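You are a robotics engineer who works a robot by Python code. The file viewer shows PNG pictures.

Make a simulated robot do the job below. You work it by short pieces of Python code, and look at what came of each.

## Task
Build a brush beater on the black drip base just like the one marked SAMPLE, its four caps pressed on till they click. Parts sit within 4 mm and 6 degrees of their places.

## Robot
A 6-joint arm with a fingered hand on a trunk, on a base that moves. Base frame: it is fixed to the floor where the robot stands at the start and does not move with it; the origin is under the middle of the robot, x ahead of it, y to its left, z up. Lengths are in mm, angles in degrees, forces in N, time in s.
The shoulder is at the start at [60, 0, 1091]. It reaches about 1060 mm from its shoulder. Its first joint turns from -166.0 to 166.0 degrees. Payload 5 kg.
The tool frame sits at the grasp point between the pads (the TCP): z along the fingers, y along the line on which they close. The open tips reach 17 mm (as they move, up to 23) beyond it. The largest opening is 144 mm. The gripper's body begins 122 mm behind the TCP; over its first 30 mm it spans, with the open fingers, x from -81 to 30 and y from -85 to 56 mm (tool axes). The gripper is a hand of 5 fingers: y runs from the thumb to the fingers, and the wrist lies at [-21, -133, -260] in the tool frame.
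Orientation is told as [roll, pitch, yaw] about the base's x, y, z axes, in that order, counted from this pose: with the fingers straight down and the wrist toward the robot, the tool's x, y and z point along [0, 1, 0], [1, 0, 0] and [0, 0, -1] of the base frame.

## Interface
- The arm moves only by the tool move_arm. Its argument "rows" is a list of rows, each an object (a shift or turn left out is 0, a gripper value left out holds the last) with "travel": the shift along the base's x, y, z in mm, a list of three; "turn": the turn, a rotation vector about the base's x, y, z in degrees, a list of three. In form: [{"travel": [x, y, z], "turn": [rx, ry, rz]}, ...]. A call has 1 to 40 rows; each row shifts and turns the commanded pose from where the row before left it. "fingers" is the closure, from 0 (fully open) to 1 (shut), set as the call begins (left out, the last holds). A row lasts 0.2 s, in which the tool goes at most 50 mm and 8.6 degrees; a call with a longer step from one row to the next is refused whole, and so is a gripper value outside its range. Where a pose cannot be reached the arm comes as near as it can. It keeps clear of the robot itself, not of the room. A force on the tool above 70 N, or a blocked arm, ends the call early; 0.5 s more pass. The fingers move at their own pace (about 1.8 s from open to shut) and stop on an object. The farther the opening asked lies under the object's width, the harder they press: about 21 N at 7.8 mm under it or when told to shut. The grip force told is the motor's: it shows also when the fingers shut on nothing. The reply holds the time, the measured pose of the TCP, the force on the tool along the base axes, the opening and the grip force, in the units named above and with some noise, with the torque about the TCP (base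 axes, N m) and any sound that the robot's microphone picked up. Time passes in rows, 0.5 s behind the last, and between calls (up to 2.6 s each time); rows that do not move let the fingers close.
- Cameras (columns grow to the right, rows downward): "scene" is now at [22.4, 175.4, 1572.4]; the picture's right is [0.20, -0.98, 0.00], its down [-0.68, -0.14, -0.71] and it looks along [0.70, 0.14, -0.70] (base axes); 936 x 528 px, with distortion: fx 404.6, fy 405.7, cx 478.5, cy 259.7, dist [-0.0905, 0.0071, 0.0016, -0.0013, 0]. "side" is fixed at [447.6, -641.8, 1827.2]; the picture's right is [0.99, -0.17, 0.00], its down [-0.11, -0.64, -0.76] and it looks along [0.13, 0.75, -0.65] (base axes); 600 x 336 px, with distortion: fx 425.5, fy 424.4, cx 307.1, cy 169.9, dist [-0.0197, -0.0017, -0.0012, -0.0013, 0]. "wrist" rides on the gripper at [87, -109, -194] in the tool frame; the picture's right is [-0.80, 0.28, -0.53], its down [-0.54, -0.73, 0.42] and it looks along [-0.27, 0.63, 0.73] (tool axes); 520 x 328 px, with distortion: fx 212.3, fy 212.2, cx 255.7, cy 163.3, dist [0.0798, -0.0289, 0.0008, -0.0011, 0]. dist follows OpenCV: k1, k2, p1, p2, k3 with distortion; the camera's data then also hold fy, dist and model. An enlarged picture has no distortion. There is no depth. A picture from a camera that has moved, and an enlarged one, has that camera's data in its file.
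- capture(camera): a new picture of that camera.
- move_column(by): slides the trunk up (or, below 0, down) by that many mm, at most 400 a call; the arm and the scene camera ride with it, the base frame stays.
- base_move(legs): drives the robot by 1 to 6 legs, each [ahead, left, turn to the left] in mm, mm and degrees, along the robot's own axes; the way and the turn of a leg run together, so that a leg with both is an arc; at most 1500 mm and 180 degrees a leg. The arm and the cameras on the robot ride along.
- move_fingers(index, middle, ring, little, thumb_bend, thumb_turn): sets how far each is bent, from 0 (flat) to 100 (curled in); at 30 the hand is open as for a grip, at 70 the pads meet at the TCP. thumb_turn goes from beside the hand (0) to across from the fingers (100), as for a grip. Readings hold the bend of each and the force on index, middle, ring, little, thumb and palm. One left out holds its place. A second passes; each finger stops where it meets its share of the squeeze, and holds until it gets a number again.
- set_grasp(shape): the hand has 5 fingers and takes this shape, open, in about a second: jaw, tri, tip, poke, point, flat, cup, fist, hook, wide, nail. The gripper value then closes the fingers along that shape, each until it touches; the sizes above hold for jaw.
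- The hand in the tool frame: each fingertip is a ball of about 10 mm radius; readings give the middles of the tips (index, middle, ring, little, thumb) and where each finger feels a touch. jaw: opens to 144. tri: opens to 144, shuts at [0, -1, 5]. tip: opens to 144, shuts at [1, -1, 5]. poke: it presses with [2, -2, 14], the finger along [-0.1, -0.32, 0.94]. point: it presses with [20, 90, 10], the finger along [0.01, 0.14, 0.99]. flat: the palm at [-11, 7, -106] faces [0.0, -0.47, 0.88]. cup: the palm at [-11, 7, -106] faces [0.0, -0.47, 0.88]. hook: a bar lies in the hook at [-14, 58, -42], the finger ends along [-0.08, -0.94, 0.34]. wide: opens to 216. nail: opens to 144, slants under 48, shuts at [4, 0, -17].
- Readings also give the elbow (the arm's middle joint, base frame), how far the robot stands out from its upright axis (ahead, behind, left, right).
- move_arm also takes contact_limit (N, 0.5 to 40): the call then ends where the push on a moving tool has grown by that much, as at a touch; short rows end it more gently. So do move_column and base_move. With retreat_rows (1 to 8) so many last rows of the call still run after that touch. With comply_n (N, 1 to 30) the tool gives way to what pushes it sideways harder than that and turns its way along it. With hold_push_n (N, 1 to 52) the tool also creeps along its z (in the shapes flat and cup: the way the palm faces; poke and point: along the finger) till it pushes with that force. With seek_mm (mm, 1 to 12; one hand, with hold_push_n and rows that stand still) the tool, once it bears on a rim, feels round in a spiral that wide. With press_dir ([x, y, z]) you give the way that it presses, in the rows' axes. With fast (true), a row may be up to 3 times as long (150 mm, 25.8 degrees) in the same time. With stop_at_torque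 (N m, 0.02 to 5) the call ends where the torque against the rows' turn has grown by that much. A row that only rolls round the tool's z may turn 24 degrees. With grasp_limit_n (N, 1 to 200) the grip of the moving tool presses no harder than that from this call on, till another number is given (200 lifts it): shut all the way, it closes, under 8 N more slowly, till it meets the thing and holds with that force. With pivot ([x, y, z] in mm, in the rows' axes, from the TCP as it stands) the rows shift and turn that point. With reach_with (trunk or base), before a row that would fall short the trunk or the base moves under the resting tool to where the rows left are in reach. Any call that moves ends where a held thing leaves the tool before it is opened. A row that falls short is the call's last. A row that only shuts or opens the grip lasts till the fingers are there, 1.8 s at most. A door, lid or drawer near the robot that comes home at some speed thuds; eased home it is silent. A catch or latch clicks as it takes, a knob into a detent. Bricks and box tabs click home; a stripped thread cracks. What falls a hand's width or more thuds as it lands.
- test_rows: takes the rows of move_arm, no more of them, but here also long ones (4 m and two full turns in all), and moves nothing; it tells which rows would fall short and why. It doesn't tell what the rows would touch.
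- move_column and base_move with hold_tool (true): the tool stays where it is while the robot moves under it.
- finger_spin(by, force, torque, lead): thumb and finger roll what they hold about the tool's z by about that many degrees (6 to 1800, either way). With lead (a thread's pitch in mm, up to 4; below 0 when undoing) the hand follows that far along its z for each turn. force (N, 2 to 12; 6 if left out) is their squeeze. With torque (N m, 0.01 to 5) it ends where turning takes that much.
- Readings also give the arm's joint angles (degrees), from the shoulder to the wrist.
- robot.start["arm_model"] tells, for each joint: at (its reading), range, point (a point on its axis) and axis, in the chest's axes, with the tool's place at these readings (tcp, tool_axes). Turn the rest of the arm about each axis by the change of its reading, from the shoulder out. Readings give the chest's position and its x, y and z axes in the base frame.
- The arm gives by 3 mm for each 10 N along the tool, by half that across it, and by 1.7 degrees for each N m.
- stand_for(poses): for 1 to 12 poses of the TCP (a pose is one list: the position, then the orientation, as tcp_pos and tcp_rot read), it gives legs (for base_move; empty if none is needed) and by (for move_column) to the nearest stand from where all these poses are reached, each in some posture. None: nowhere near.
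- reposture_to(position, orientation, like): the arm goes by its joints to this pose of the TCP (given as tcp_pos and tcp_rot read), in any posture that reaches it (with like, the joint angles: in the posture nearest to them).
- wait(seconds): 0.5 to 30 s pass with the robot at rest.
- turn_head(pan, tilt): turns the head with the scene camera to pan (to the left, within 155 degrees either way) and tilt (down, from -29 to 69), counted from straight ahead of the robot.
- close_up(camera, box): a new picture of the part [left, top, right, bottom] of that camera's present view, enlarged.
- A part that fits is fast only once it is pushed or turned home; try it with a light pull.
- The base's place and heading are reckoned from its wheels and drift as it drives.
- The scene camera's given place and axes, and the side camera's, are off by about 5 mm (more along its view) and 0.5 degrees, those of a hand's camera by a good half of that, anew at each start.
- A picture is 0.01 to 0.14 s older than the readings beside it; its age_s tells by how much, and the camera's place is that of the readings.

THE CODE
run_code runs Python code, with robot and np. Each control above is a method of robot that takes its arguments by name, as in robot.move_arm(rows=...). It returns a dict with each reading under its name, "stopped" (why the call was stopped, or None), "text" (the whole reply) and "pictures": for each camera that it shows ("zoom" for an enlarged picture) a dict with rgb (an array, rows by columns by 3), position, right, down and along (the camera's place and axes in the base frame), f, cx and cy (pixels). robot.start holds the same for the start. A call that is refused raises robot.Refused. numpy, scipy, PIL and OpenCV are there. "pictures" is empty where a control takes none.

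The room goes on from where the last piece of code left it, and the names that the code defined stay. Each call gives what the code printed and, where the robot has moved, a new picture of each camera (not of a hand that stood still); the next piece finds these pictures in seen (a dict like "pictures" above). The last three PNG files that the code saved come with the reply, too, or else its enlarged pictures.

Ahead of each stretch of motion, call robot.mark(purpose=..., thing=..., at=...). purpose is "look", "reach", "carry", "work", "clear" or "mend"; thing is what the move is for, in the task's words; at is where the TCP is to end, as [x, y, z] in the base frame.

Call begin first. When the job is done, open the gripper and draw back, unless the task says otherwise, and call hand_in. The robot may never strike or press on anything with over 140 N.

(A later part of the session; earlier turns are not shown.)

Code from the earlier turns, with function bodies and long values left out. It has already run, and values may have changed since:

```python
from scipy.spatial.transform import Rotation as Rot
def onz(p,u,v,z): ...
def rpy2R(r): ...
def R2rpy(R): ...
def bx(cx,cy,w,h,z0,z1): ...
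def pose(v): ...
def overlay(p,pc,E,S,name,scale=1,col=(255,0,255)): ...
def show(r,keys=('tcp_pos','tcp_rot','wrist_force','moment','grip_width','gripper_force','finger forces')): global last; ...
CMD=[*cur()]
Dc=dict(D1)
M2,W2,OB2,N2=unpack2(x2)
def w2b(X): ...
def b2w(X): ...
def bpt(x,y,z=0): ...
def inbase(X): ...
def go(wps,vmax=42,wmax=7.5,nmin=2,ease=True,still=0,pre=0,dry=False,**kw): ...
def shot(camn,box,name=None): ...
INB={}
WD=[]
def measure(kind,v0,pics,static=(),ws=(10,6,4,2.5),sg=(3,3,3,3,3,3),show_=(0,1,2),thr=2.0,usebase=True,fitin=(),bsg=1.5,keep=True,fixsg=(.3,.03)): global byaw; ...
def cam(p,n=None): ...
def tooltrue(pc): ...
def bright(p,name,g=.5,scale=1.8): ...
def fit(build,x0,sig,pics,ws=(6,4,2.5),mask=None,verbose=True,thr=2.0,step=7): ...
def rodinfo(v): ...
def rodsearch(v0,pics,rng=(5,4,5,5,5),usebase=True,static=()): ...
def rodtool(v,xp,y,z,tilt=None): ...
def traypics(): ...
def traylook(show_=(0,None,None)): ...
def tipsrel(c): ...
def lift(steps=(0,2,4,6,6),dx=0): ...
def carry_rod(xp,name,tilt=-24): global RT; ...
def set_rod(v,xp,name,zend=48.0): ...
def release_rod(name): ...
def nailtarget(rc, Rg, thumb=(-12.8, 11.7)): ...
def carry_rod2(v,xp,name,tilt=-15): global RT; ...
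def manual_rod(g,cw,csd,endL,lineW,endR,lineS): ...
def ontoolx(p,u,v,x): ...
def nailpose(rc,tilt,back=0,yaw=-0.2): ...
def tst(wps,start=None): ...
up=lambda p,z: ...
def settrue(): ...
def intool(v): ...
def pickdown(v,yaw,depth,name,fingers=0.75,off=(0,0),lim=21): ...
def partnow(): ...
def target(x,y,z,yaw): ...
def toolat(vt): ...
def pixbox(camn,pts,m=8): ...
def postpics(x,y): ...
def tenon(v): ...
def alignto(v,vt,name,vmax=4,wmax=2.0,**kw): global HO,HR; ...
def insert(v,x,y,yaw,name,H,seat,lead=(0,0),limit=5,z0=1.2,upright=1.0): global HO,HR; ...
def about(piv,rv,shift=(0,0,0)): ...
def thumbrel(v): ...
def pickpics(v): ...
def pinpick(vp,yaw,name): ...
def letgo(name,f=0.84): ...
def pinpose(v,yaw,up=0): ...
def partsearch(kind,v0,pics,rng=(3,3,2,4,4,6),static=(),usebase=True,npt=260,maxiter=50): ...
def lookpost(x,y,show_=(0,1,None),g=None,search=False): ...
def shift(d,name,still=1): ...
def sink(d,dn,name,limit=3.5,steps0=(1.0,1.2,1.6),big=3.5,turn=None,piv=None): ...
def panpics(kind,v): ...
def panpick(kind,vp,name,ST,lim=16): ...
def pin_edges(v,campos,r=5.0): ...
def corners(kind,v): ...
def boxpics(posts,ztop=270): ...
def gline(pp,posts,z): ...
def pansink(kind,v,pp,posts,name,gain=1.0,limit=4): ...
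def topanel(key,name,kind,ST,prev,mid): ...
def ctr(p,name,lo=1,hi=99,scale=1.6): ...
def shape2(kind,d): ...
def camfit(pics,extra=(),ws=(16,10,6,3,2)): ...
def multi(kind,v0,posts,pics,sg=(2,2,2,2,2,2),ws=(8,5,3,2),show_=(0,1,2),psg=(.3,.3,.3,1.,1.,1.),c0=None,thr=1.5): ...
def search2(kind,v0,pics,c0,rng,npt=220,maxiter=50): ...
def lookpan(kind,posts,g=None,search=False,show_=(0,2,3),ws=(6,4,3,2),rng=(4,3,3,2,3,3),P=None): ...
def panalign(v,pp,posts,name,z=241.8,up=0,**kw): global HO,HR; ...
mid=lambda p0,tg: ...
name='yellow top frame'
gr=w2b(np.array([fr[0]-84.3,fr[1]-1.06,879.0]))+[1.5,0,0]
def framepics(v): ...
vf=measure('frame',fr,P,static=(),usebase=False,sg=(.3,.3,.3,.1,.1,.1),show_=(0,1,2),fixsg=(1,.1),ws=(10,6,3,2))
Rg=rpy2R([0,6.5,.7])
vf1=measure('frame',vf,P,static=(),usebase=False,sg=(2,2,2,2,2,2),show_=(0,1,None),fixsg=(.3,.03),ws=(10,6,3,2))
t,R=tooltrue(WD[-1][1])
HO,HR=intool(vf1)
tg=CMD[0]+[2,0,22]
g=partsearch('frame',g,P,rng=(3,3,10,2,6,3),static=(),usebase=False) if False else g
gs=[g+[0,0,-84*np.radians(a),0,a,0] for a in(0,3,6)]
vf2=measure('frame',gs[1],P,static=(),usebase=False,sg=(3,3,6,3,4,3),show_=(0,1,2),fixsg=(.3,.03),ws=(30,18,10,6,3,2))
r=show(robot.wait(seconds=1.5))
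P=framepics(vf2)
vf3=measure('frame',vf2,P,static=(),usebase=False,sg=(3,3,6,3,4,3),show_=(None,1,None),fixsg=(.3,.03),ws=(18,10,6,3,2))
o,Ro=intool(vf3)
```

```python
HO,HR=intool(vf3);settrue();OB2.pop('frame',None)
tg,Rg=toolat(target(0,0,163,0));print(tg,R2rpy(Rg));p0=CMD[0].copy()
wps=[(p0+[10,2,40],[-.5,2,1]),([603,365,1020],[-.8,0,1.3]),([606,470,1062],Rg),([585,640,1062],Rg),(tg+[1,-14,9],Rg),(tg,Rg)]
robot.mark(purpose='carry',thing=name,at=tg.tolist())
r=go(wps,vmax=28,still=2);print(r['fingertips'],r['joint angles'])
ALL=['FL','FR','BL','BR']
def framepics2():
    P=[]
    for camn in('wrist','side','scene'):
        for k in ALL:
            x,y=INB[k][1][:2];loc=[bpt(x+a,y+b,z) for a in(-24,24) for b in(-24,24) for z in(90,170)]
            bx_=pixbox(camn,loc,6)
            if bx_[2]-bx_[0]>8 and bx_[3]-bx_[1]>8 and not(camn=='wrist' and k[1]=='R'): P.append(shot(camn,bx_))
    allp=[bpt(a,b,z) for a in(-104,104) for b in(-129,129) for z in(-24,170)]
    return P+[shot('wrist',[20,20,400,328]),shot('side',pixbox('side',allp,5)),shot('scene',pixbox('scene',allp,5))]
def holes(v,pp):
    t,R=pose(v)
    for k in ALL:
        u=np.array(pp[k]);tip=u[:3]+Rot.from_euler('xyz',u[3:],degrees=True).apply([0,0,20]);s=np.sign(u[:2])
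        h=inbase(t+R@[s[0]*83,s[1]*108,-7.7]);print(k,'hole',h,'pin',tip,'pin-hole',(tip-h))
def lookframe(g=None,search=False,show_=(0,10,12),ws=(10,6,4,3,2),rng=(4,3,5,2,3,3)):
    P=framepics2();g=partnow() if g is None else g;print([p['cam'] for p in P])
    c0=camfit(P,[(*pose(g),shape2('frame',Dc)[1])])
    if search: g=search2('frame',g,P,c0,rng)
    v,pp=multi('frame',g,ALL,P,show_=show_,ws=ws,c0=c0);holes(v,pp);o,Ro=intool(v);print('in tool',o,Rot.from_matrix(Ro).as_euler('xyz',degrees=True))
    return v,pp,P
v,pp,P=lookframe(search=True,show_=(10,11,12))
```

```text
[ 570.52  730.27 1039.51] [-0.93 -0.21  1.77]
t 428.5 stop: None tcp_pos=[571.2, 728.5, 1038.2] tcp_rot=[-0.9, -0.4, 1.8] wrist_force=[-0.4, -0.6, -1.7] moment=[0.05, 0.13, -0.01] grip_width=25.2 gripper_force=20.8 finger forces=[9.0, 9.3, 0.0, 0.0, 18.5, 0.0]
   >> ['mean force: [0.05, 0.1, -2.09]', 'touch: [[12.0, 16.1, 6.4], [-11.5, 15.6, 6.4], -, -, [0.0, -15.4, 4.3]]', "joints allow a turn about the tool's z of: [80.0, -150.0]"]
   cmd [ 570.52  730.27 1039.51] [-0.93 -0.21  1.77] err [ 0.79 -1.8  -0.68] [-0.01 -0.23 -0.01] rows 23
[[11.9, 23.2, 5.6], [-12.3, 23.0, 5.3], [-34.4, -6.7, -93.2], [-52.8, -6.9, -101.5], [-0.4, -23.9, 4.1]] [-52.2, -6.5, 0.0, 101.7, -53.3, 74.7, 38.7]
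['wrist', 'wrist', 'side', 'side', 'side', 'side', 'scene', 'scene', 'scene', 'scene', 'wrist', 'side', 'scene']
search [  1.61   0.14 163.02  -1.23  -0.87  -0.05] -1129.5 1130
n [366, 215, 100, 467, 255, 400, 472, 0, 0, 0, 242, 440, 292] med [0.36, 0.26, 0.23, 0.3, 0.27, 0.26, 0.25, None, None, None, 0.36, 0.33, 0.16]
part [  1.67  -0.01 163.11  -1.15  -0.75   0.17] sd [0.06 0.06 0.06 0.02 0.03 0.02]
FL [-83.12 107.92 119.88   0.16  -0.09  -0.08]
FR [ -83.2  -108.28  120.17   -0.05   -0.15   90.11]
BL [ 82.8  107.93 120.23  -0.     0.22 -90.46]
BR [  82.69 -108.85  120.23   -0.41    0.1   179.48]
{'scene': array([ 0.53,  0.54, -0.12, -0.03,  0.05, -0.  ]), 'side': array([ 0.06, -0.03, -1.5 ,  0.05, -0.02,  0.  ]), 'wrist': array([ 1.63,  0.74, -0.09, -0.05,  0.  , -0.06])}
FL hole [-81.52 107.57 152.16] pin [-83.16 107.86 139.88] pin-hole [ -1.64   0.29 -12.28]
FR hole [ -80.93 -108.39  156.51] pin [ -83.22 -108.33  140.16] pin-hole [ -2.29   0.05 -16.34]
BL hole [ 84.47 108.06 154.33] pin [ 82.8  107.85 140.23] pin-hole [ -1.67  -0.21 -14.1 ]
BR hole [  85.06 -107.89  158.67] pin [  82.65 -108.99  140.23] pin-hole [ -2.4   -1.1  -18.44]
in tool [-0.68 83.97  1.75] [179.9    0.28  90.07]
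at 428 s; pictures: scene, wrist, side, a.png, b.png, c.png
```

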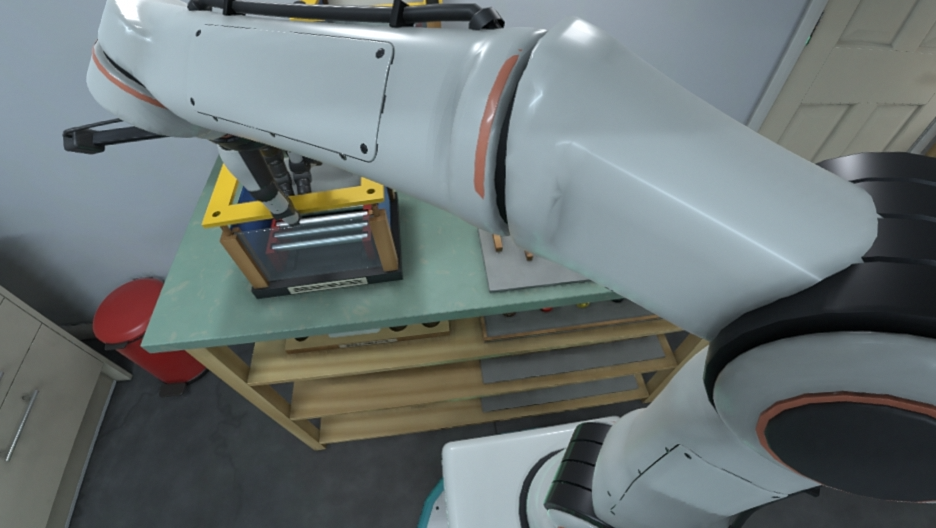

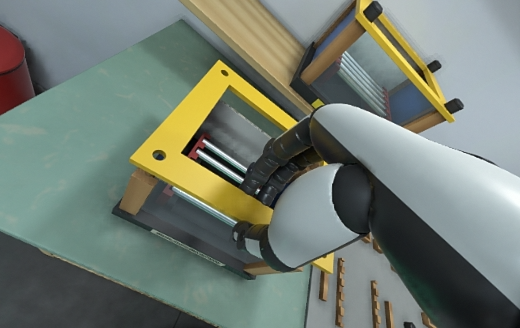

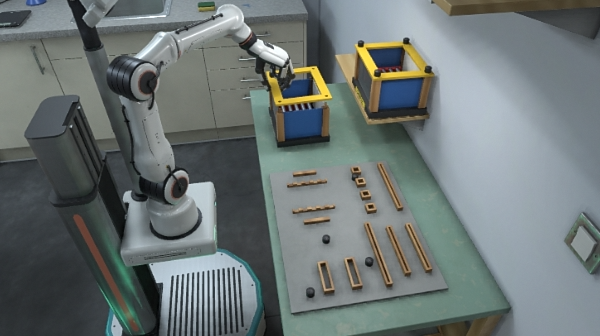

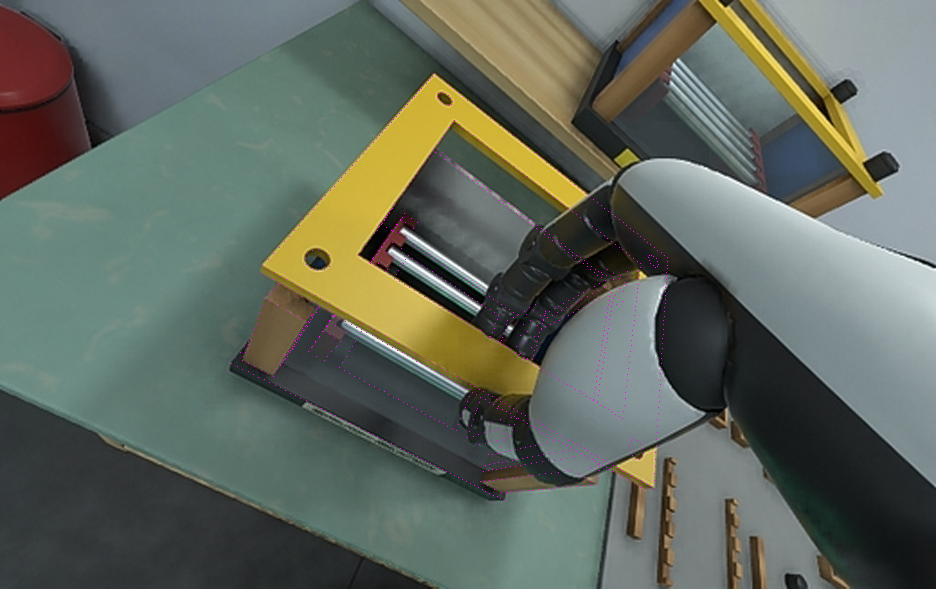

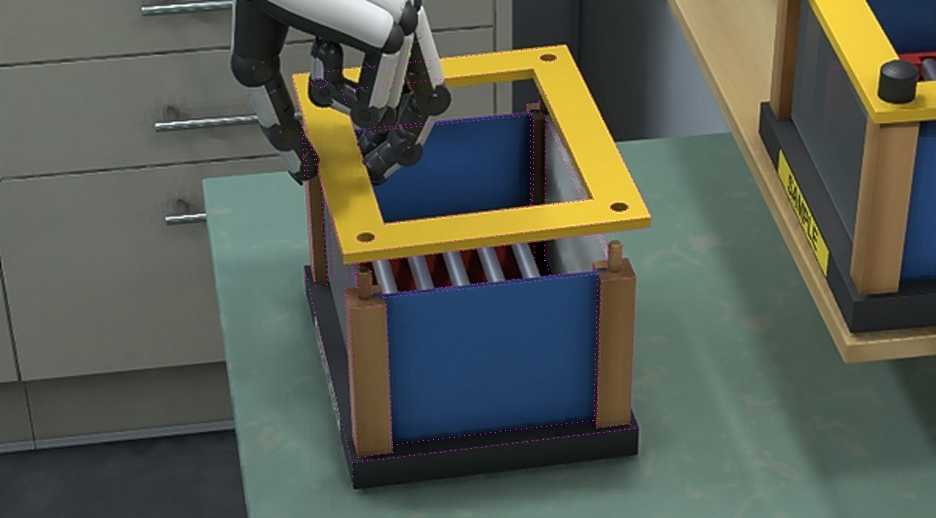

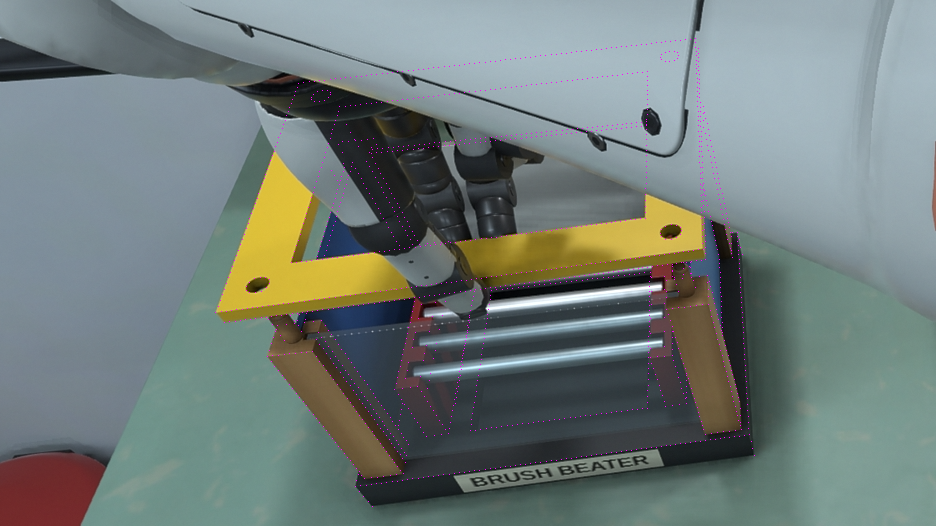

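```python
r=alignto(v,target(-.2,-.35,150.2,-.07),name,vmax=4,wmax=1.0,contact_limit=3);print(r['fingertips'])
v,pp,P=lookframe(search=False,show_=(3,5,12))
```

```text
t 429.6 stop: None tcp_pos=[569.2, 730.0, 1026.7] tcp_rot=[0.3, 0.3, 1.4] wrist_force=[-0.2, 0.5, -1.5] moment=[-0.02, 0.16, -0.01] grip_width=25.2 gripper_force=21.3 finger forces=[9.0, 9.5, 0.0, 0.0, 18.5, 0.0]
   >> ['touch: [[11.8, 15.9, 5.8], [-12.5, 15.8, 5.8], -, -, [-0.4, -14.3, 4.0]]', "joints allow a turn about the tool's z of: [80.0, -150.0]"]
   cmd [ 571.06  730.32 1027.62] [0.1  0.28 1.41] err [-1.87 -1.13 -1.21] [ 0.24  0.02 -0.02] rows 4
[[11.9, 23.2, 5.6], [-12.3, 23.0, 5.3], [-34.4, -6.7, -93.2], [-52.8, -6.9, -101.5], [-0.4, -23.9, 4.1]]
['wrist', 'wrist', 'side', 'side', 'side', 'side', 'scene', 'scene', 'scene', 'scene', 'wrist', 'side', 'scene']
n [354, 207, 72, 498, 183, 411, 455, 0, 0, 0, 236, 427, 294] med [0.29, 0.19, 0.32, 0.3, 0.25, 0.27, 0.26, None, None, None, 0.37, 0.3, 0.14]
part [ -0.77  -0.25 149.34   0.17   0.22  -0.25] sd [0.07 0.06 0.06 0.02 0.03 0.02]
FL [-83.05 107.92 120.09   0.06   0.11  -0.06]
FR [ -83.44 -108.16  120.19   -0.07   -0.09   90.14]
BL [ 82.98 110.63 120.14  -0.16  -1.19 -90.51]
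BR [  82.51 -108.18  120.16   -0.08    0.15  179.39]
{'scene': array([ 0.33,  0.6 , -0.5 , -0.03,  0.02, -0.01]), 'side': array([ 0.5 ,  1.2 ,  0.39, -0.03,  0.03,  0.  ]), 'wrist': array([ 1.58,  1.29,  0.03, -0.07, -0.05, -0.12])}
FL hole [-83.33 108.14 142.27] pin [-83.01 107.9  140.09] pin-hole [ 0.32 -0.23 -2.18]
FR hole [ -84.27 -107.86  141.65] pin [ -83.46 -108.19  140.19] pin-hole [ 0.82 -0.33 -1.46]
BL hole [ 82.67 107.41 141.63] pin [ 83.04 111.05 140.14] pin-hole [ 0.37  3.64 -1.49]
BR hole [  81.72 -108.59  141.01] pin [  82.46 -108.21  140.16] pin-hole [ 0.74  0.38 -0.85]
in tool [-0.8  83.73  1.4 ] [179.87   0.02  90.11]
at 430 s; pictures: scene, wrist, side, a.png, b.png, c.png
```

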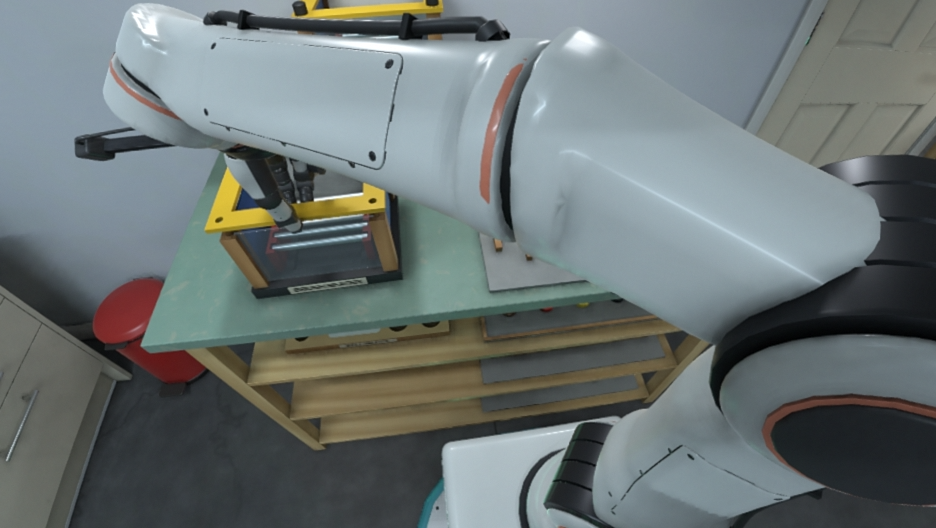

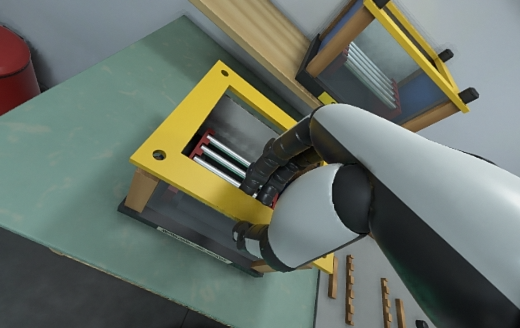

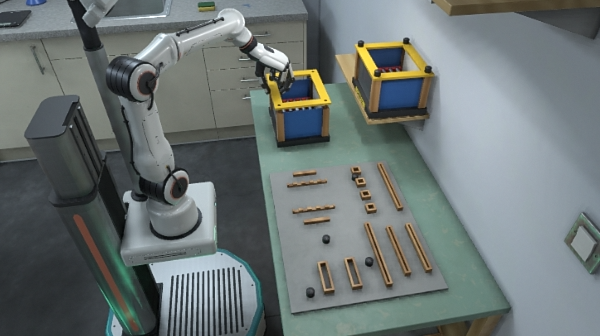

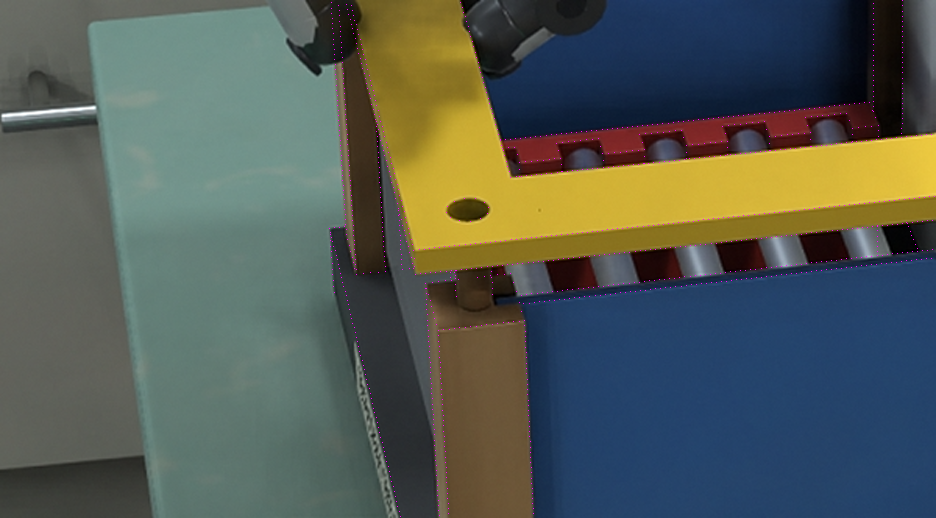

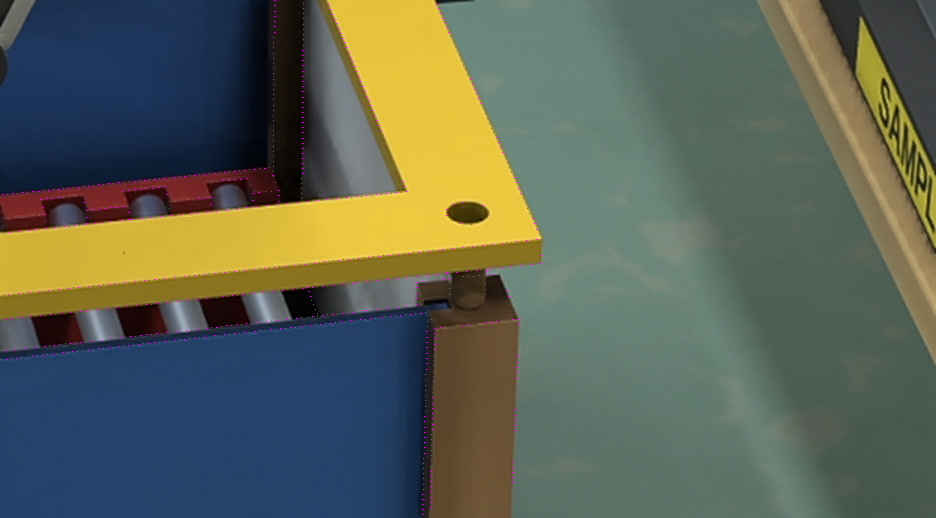

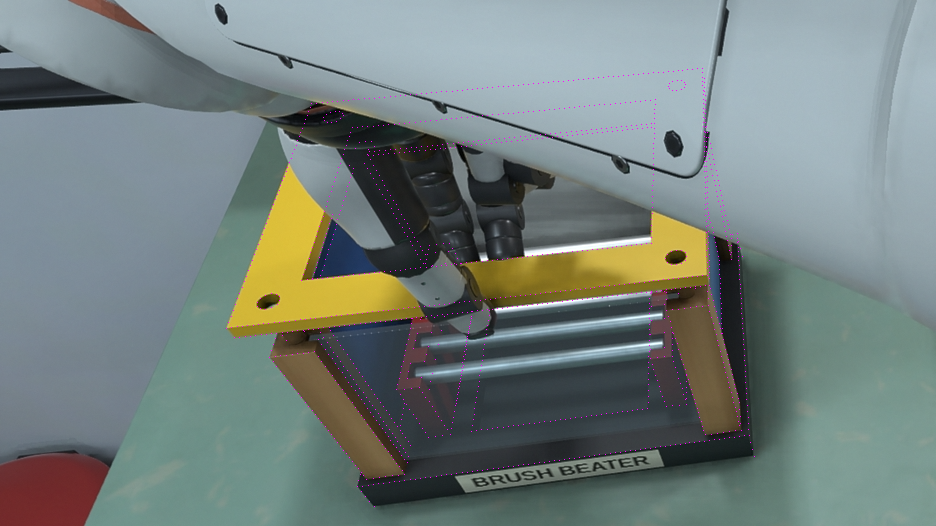

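```python
HO,HR=intool(v)
r=sink([.55,0,0],22.3,name,limit=3.0,steps0=(1.0,1.0,1.2,1.5,2),big=2.6,turn=[0,0,.15],piv=v[:3])
v2,pp2,P=lookframe(search=True,show_=(3,10,11),rng=(2,2,6,3,4,2))
```

```text
t 432.6 stop: None tcp_pos=[570.3, 728.1, 1005.9] tcp_rot=[0.3, 0.2, 1.4] wrist_force=[-0.4, -0.7, -1.9] moment=[-0.01, 0.14, 0.03] grip_width=25.2 gripper_force=20.7 finger forces=[9.1, 9.5, 0.0, 0.0, 18.4, 0.0]
   >> ['touch: [[11.6, 15.9, 6.8], [-12.2, 16.3, 6.4], -, -, [0.0, -14.8, 3.4]]', "joints allow a turn about the tool's z of: [90.0, -150.0]"]
sank 20.474288126433294 of 22.3 [11.9, 23.2, 5.6] [-0.4, -23.9, 4.1]
['wrist', 'wrist', 'side', 'side', 'side', 'side', 'scene', 'scene', 'scene', 'scene', 'wrist', 'side', 'scene']
search [  0.21  -0.24 127.98  -0.09   0.06  -0.25] -994.8 995
n [344, 137, 27, 411, 141, 355, 358, 0, 0, 0, 223, 364, 236] med [0.25, 0.21, 0.16, 0.33, 0.24, 0.21, 0.28, None, None, None, 0.29, 0.3, 0.14]
part [ -0.04  -0.66 128.43   0.02   0.14  -0.11] sd [0.07 0.07 0.08 0.02 0.03 0.03]
FL [-83.21 107.85 120.12   0.11  -0.01  -0.05]
FR [ -83.61 -108.37  120.2    -0.19   -0.2    90.1 ]
BL [ 82.57 108.15 120.2   -0.02   0.09 -90.92]
BR [  82.59 -108.09  120.2    -0.05    0.11  179.34]
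{'scene': array([ 0.3 ,  0.27, -0.94, -0.01, -0.01,  0.02]), 'side': array([ 0.47,  0.2 , -1.15,  0.03,  0.01,  0.01]), 'wrist': array([ 1.33,  0.81, -0.86, -0.16, -0.19, -0.16])}
FL hole [-82.85 107.51 120.98] pin [-83.21 107.81 140.12] pin-hole [-0.37  0.3  19.14]
FR hole [ -83.27 -108.49  120.9 ] pin [ -83.68 -108.44  140.2 ] pin-hole [-0.41  0.05 19.3 ]
BL hole [ 83.15 107.18 120.56] pin [ 82.58 108.11 140.2 ] pin-hole [-0.58  0.93 19.64]
BR hole [  82.73 -108.82  120.48] pin [  82.55 -108.11  140.2 ] pin-hole [-0.18  0.71 19.72]
in tool [-0.67 83.76  1.73] [179.78  -0.03  89.99]
at 433 s; pictures: scene, wrist, side, a.png, b.png, c.png
```

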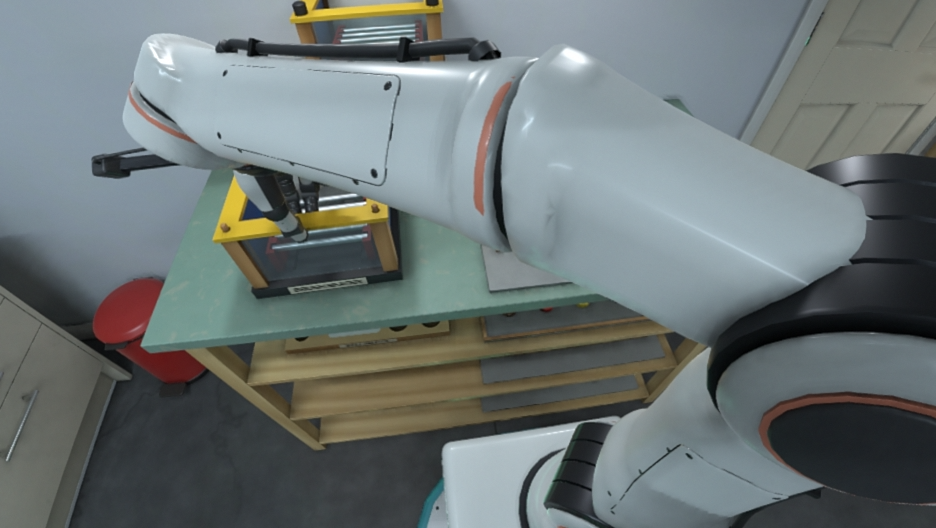

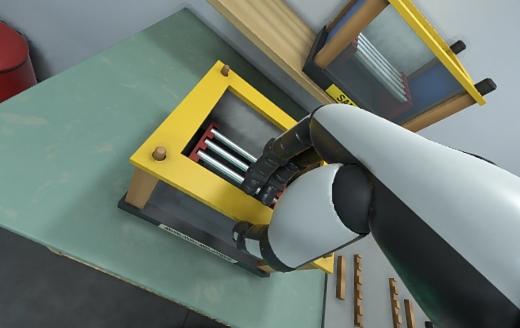

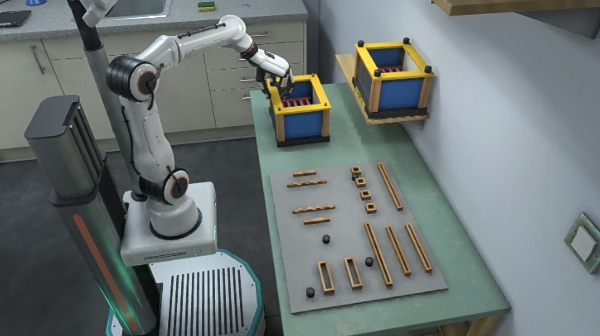

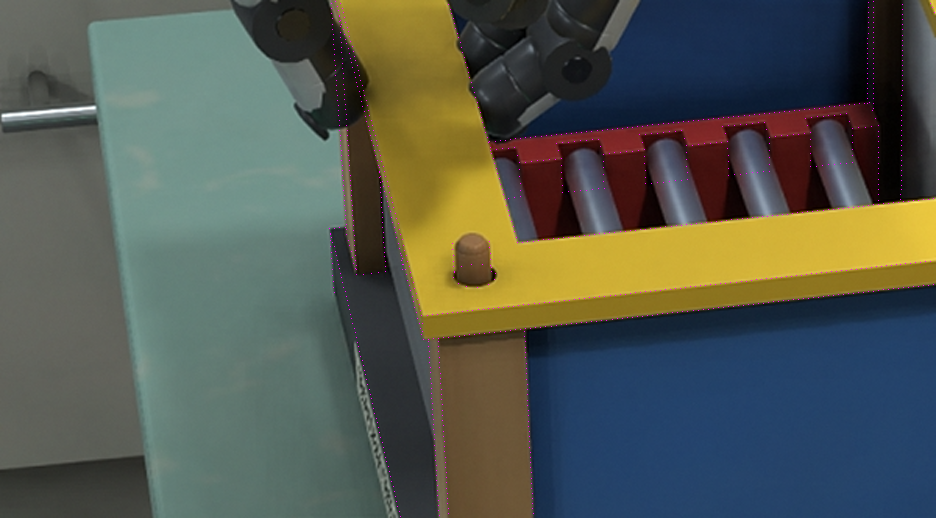

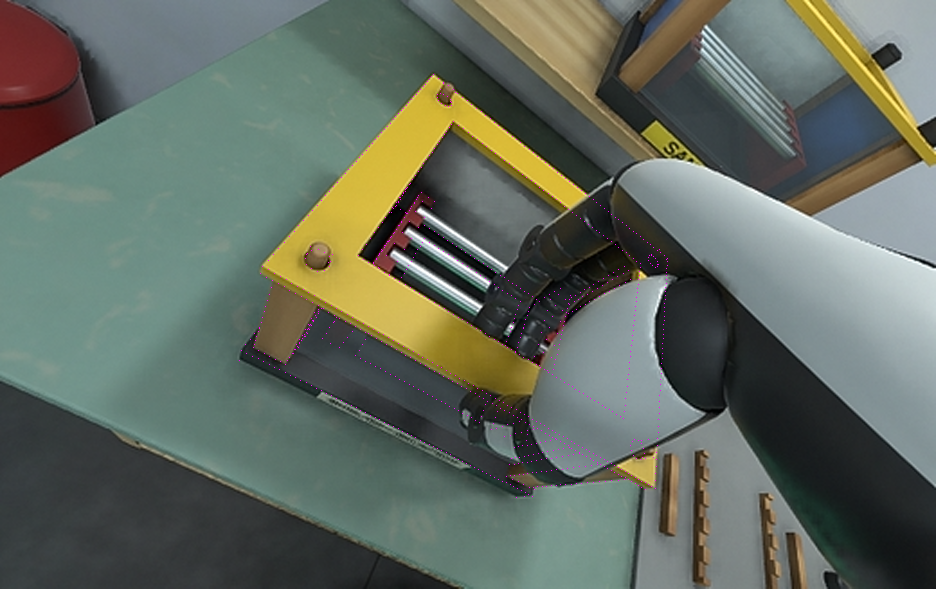

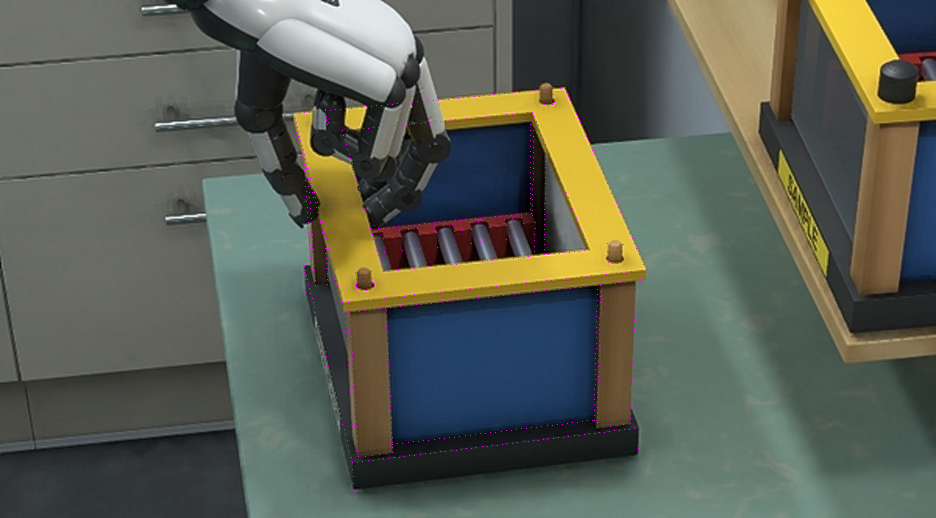

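```python
pa=shot('side',[300,225,385,305]);bright(pa,'a.png',.6,1.8)
pb=shot('side',[352,35,440,85]);bright(pb,'b.png',.6,1.8)
pc=shot('wrist',[440,0,520,130]);bright(pc,'c.png',.6,1.8)
```

```text
at 433 s; pictures: a.png, b.png, c.png
```

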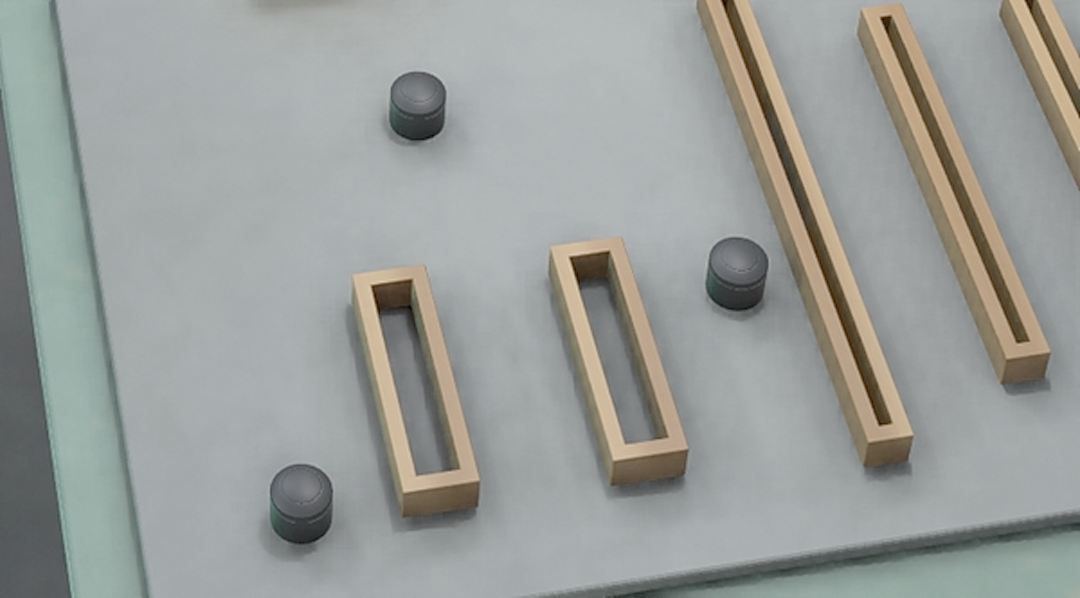

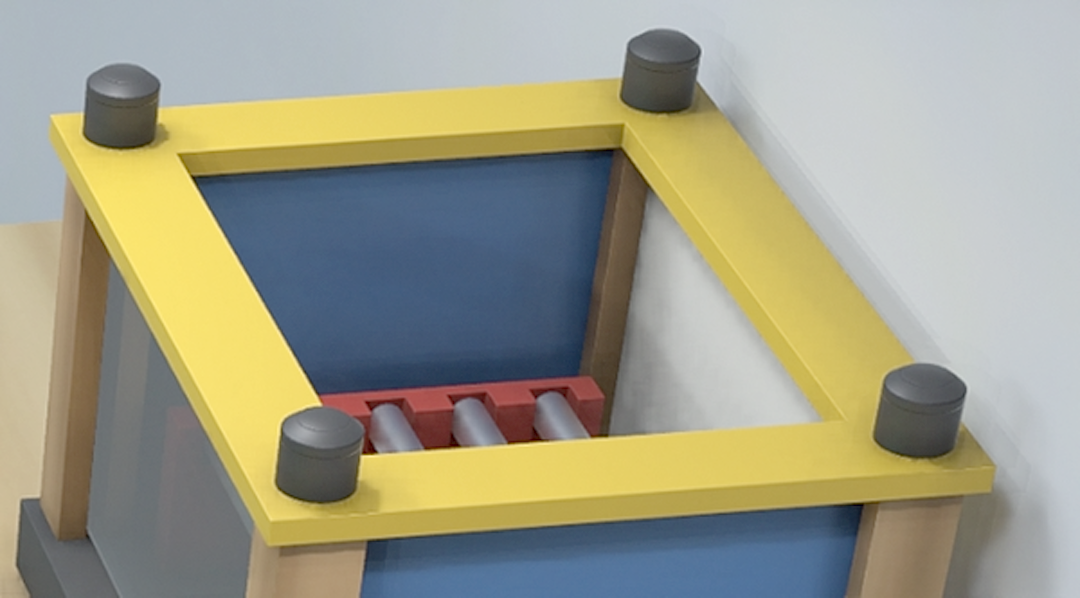

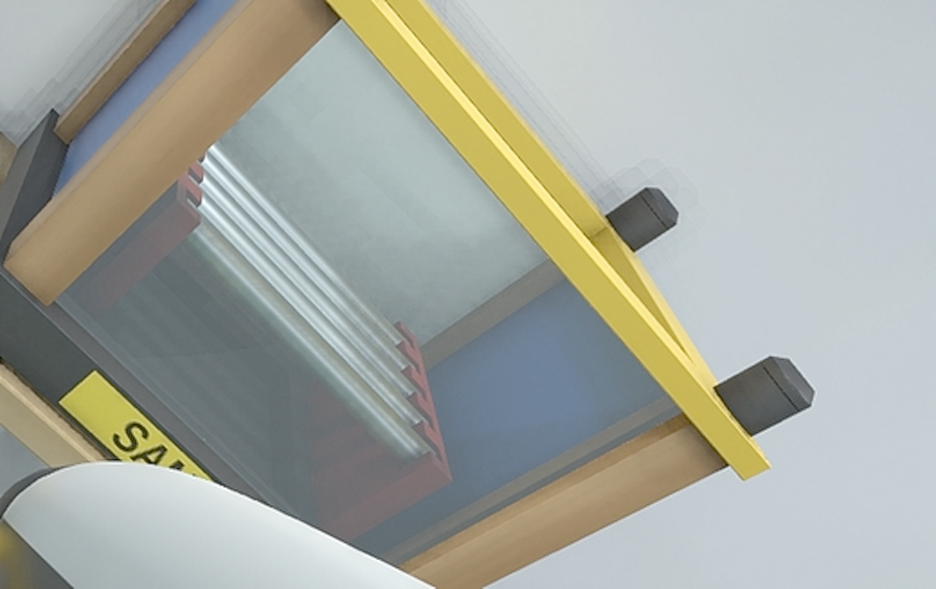

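```python
CD=dict(r=11.5,h=16.5)
def cap_edges(v,campos,r=None,h=None,n=8):
    r=r or CD['r'];h=h or CD['h'];t,R=pose(v);a=R[:,2];d=np.array(campos)-t;f=d-(d@a)*a;f/=np.linalg.norm(f);s=np.cross(a,f)
    E=[[t+k*r*s+1.0*a,t+k*r*s+(h-1)*a] for k in(-1,1)]
    th=np.radians(np.linspace(-80,80,n+1));rr=r*1.008
    for z,sg in((0,1),(h,-1)):
        Q=[t+z*a+rr*(sg*np.cos(u)*f+np.sin(u)*s) for u in th];E+=[[Q[i],Q[i+1]] for i in range(n)]
    return np.array(E)
CAP=dict(A=[783.,383.5,857.],B=[637.5,136,857.],C=[562.,-31,857.],D=[740.,38.7,857.])
for k,c in CAP.items():
    loc=[np.array(c)+[a,b,z] for a in(-22,22) for b in(-22,22) for z in(-3,25)];p=shot('side',pixbox('side',loc,10))
    def b(x): 
        cc=cam(p);return cap_edges([x[0],x[1],857,0,0,0],cc['position'],x[2],x[3]),[],[cc]
    x,sd=fit(b,[c[0],c[1],11.5,16.5],[5,5,1 if k!='A' else .05,2 if k!='A' else .05],[p],ws=(40,25,12,6,3),step=3);print(k,x,sd);CAP[k]=[x[0],x[1],857.]
    if k in 'ADC':
        E,S,cs=b(x);overlay(p,cs[0],E,S,dict(A='a',D='b',C='c')[k]+'.png',936/p['rgb'].shape[1])
PIN={k:bpt(*INB[k][1][:2],128) for k in ALL};print(PIN)
for k,yw in (('A',0),('B',0),('C',0),('C',20),('D',90),('D',70)):
    c=w2b(np.array(CAP[k]))+[0,0,18];print(k,yw,end=' ');tst([([600,720,1070],[0,0,0]),([680,450,1060],[0,0,0]),(c+[0,0,60],[0,0,yw]),(c,[0,0,yw])])
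for k in ALL:
    c=w2b(PIN[k])+[0,0,18];print(k,end=' ');tst([([680,720,1070],[0,0,0]),([680,450,1060],[0,0,0]),(c+[30,-20,50],[0,0,0]),(c+[0,0,30],[0,0,0]),(c-[0,0,5],[0,0,0])])
```

```text
n [25] med [0.67]
A [789.92 381.58  11.49  16.5 ] [0.18 0.38 0.05 0.05]
n [28] med [0.05]
B [637.85 135.21  10.89  16.16] [0.1  0.23 0.1  0.45]
n [26] med [0.05]
C [561.1  -31.73  10.88  16.27] [0.09 0.21 0.1  0.53]
n [28] med [0.04]
D [738.2   36.25  10.9   16.14] [0.12 0.21 0.1  0.46]
{'FL': array([ 564.62,  838.47, 1003.17]), 'FR': array([ 569.94,  622.53, 1003.17]), 'BL': array([ 730.37,  842.56, 1003.17]), 'BR': array([ 735.69,  626.62, 1003.17])}
A 0 every row is in reach
B 0 every row is in reach
C 0 every row is in reach
C 20 every row is in reach
D 90 would fall short: row 3, 4 (row 3: joint 6 at its end (1 is at the shoulder); short by 41.0 mm and 8.0 degrees; the last pose is in reach with the trunk moved by 50.0 mm; with reach_with the robot looks for a place from which the rows are in reach)
D 70 every row is in reach
FL every row is in reach
FR every row is in reach
BL every row is in reach
BR every row is in reach
at 433 s; pictures: scene, wrist, side, a.png, c.png, b.png
```

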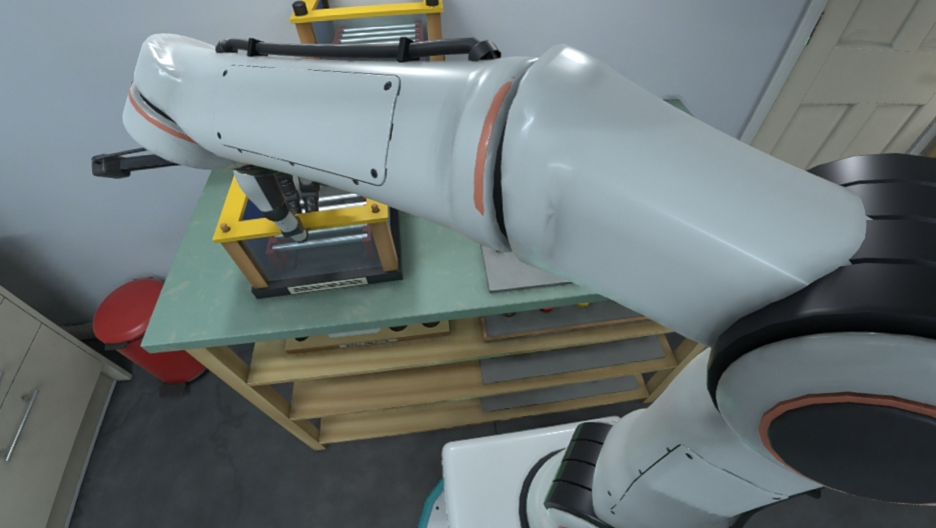

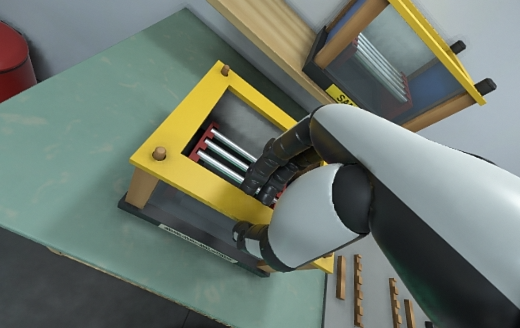

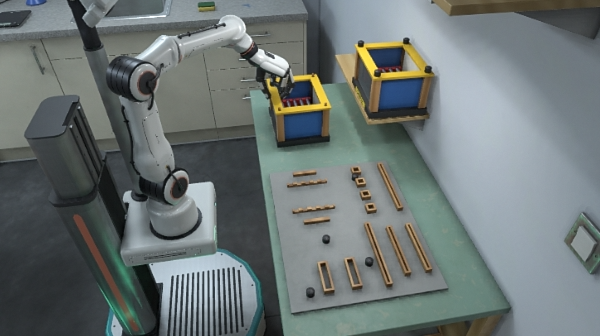

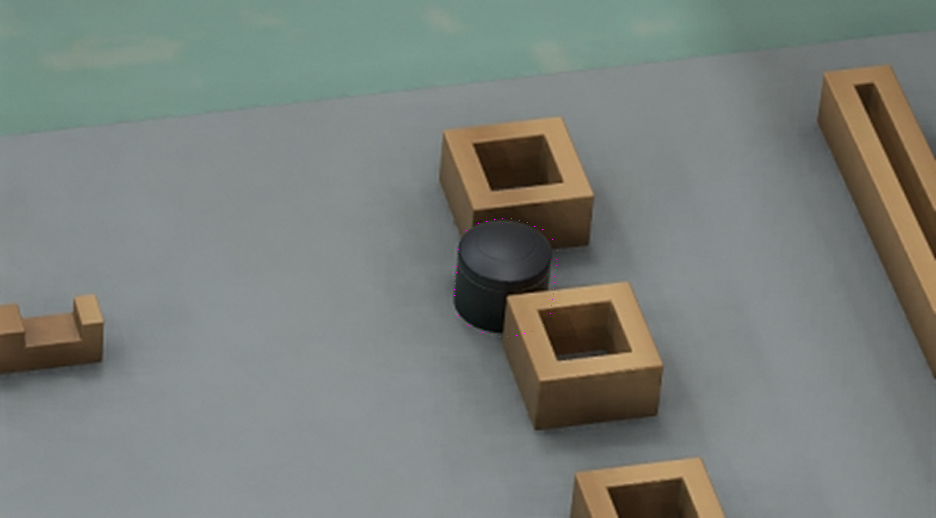

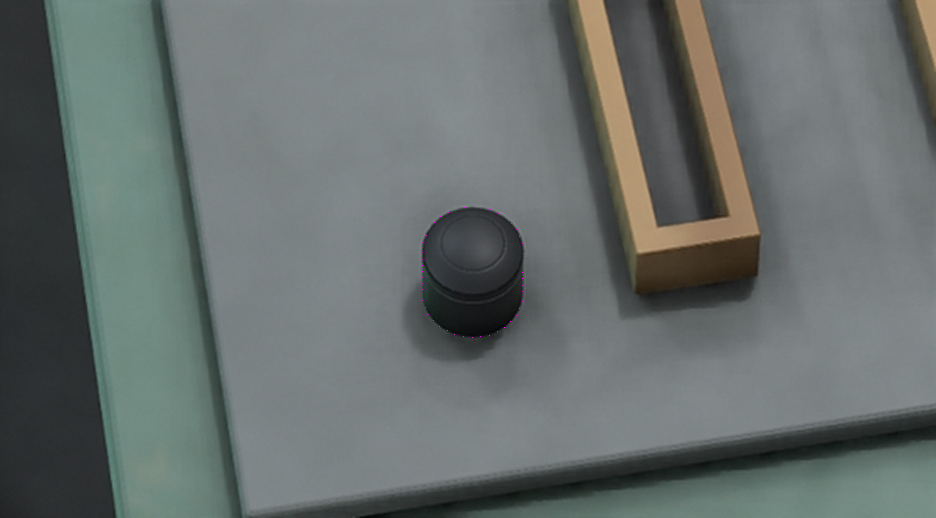

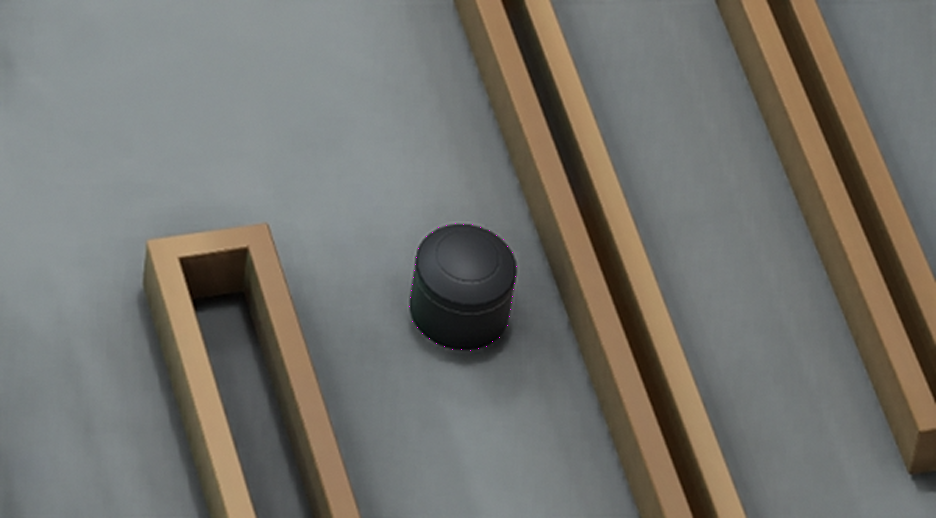

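```python
CD.update(r=10.9,h=16.2)
pa=shot('side',[300,225,385,305]);ca=cam(pa)
q=lambda u,v,z=873:onz(ca,u/1.8,v/1.8,z)[:2]
for nm,pts in dict(rk1=[(352,274),(424,266),(479,480),(403,489)],rk2=[(549,246),(622,238),(688,446),(612,455)],lng=[(866,443),(912,436)],sh=[(859,10),(902,5),(1049,350),(1004,357)]).items(): print(nm,[q(*u) for u in pts])
def tube(x,y,w,l,wi,li,h):
    z=857+h;E=[]
    for a,b in((w,l),(wi,li)):
        c=[[x+i*a/2,y+j*b/2,z] for i,j in((-1,-1),(1,-1),(1,1),(-1,1))];E+=[[c[i],c[(i+1)%4]] for i in range(4)]
    c=[[x+i*w/2,y+j*l/2,857] for i,j in((-1,-1),(1,-1),(1,1),(-1,1))];E+=[[c[i],c[(i+1)%4]] for i in range(4)]+[[u,[u[0],u[1],z]] for u in c]
    return np.array(E,float),(np.zeros(3),np.eye(3),np.array([bx(x,y,w,l,857,z)],float))
```

```text
rk1 [array([596.14,  55.09]), array([623.04,  54.  ]), array([622.85, -38.41]), array([596.09, -37.33])]
rk2 [array([670.72,  54.81]), array([698.39,  53.64]), array([698.17, -37.78]), array([670.96, -36.69])]
lng [array([760.1 , -47.48]), array([776.95, -47.55])]
sh [array([820.41, 146.19]), array([838.19, 145.73]), array([837.35, -21.53]), array([820.32, -21.57])]
at 433 s; pictures: 1571_zoom.png
```

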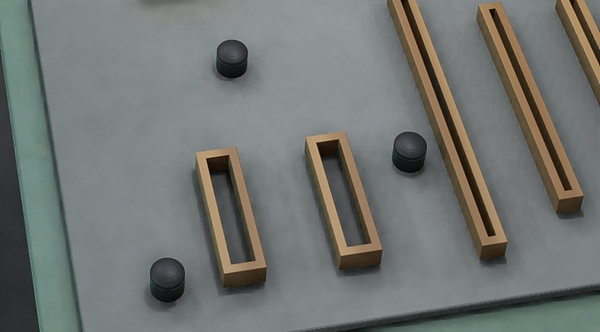

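```python
TB=dict(rk1=[609.5,8.3,27,92.5,14.7,80.5,16],rk2=[684.6,8.5,27,92.5,14.7,80.5,16],lng=[768.5,61.5,17.4,218,5.3,206,16],s1=[829,62,17.4,168,5.3,156,16],s2=[889.5,62,17.4,168,5.3,156,16],
 p1=[800,412.5,29,29,16.6,16.6,20],p2=[800,352.5,29,29,16.6,16.6,20],p3=[800,292.5,29,29,16.6,16.6,20],p4=[800,232.5,29,29,16.6,16.6,20],lw=[889.5,322.5,17.4,218,5.3,206,16])
for k,u in TB.items():
    loc=[[u[0]+a*(u[2]/2+8),u[1]+b*(u[3]/2+8),z] for a in(-1,1) for b in(-1,1) for z in(852,882)];p=shot('side',pixbox('side',loc,4));cc=cam(p)
    oth=[tube(*w)[1] for j,w in TB.items() if j!=k]
    def b(x):
        e,s=tube(*x);return e,[s]+oth,[cc]
    x,sd=fit(b,u,[3,3,1,2,1,2,3],[p],ws=(12,6,3,2),verbose=False);TB[k]=list(x);print(k,x,sd)
TE=np.concatenate([tube(*u)[0] for u in TB.values()]);TS=[tube(*u)[1] for u in TB.values()]
p=shot('side',[290,155,450,305]);overlay(p,cam(p),TE,TS,'a.png',1.8)
```

```text
rk1 [609.57   8.42  27.05  93.76  15.92  82.28  15.7 ] [0.07 0.21 0.11 0.25 0.13 0.35 0.33]
rk2 [684.47   8.13  27.09  93.69  15.89  82.25  15.74] [0.09 0.21 0.12 0.25 0.14 0.35 0.32]
lng [769.48  62.79  16.66 219.18   5.09 207.09  15.84] [0.16 0.51 0.19 0.89 0.2  1.34 0.49]
s1 [829.55  62.68  16.65 169.36   5.13 157.38  15.66] [0.13 0.38 0.16 0.66 0.17 1.2  0.35]
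s2 [889.65  62.62  16.73 169.46   5.08 157.4   15.51] [0.14 0.39 0.16 0.7  0.18 1.22 0.32]
p1 [798.99 409.56  29.06  23.44  17.61  23.33  20.96] [0.09 0.23 0.12 0.16 0.16 0.19 0.22]
p2 [798.47 349.72  28.98  23.54  17.56  23.38  21.26] [0.08 0.14 0.13 0.17 0.16 0.19 0.15]
p3 [800.35 292.61  29.18  29.44  17.64  17.69  15.63] [0.05 0.11 0.09 0.13 0.17 0.18 0.12]
p4 [800.25 232.86  29.32  29.26  17.65  17.67  15.62] [0.06 0.11 0.11 0.13 0.16 0.18 0.13]
lw [890.47 322.48  16.71 219.27   5.11 207.04  15.5 ] [0.16 0.54 0.19 0.95 0.2  1.44 0.36]
at 433 s; pictures: a.png
```

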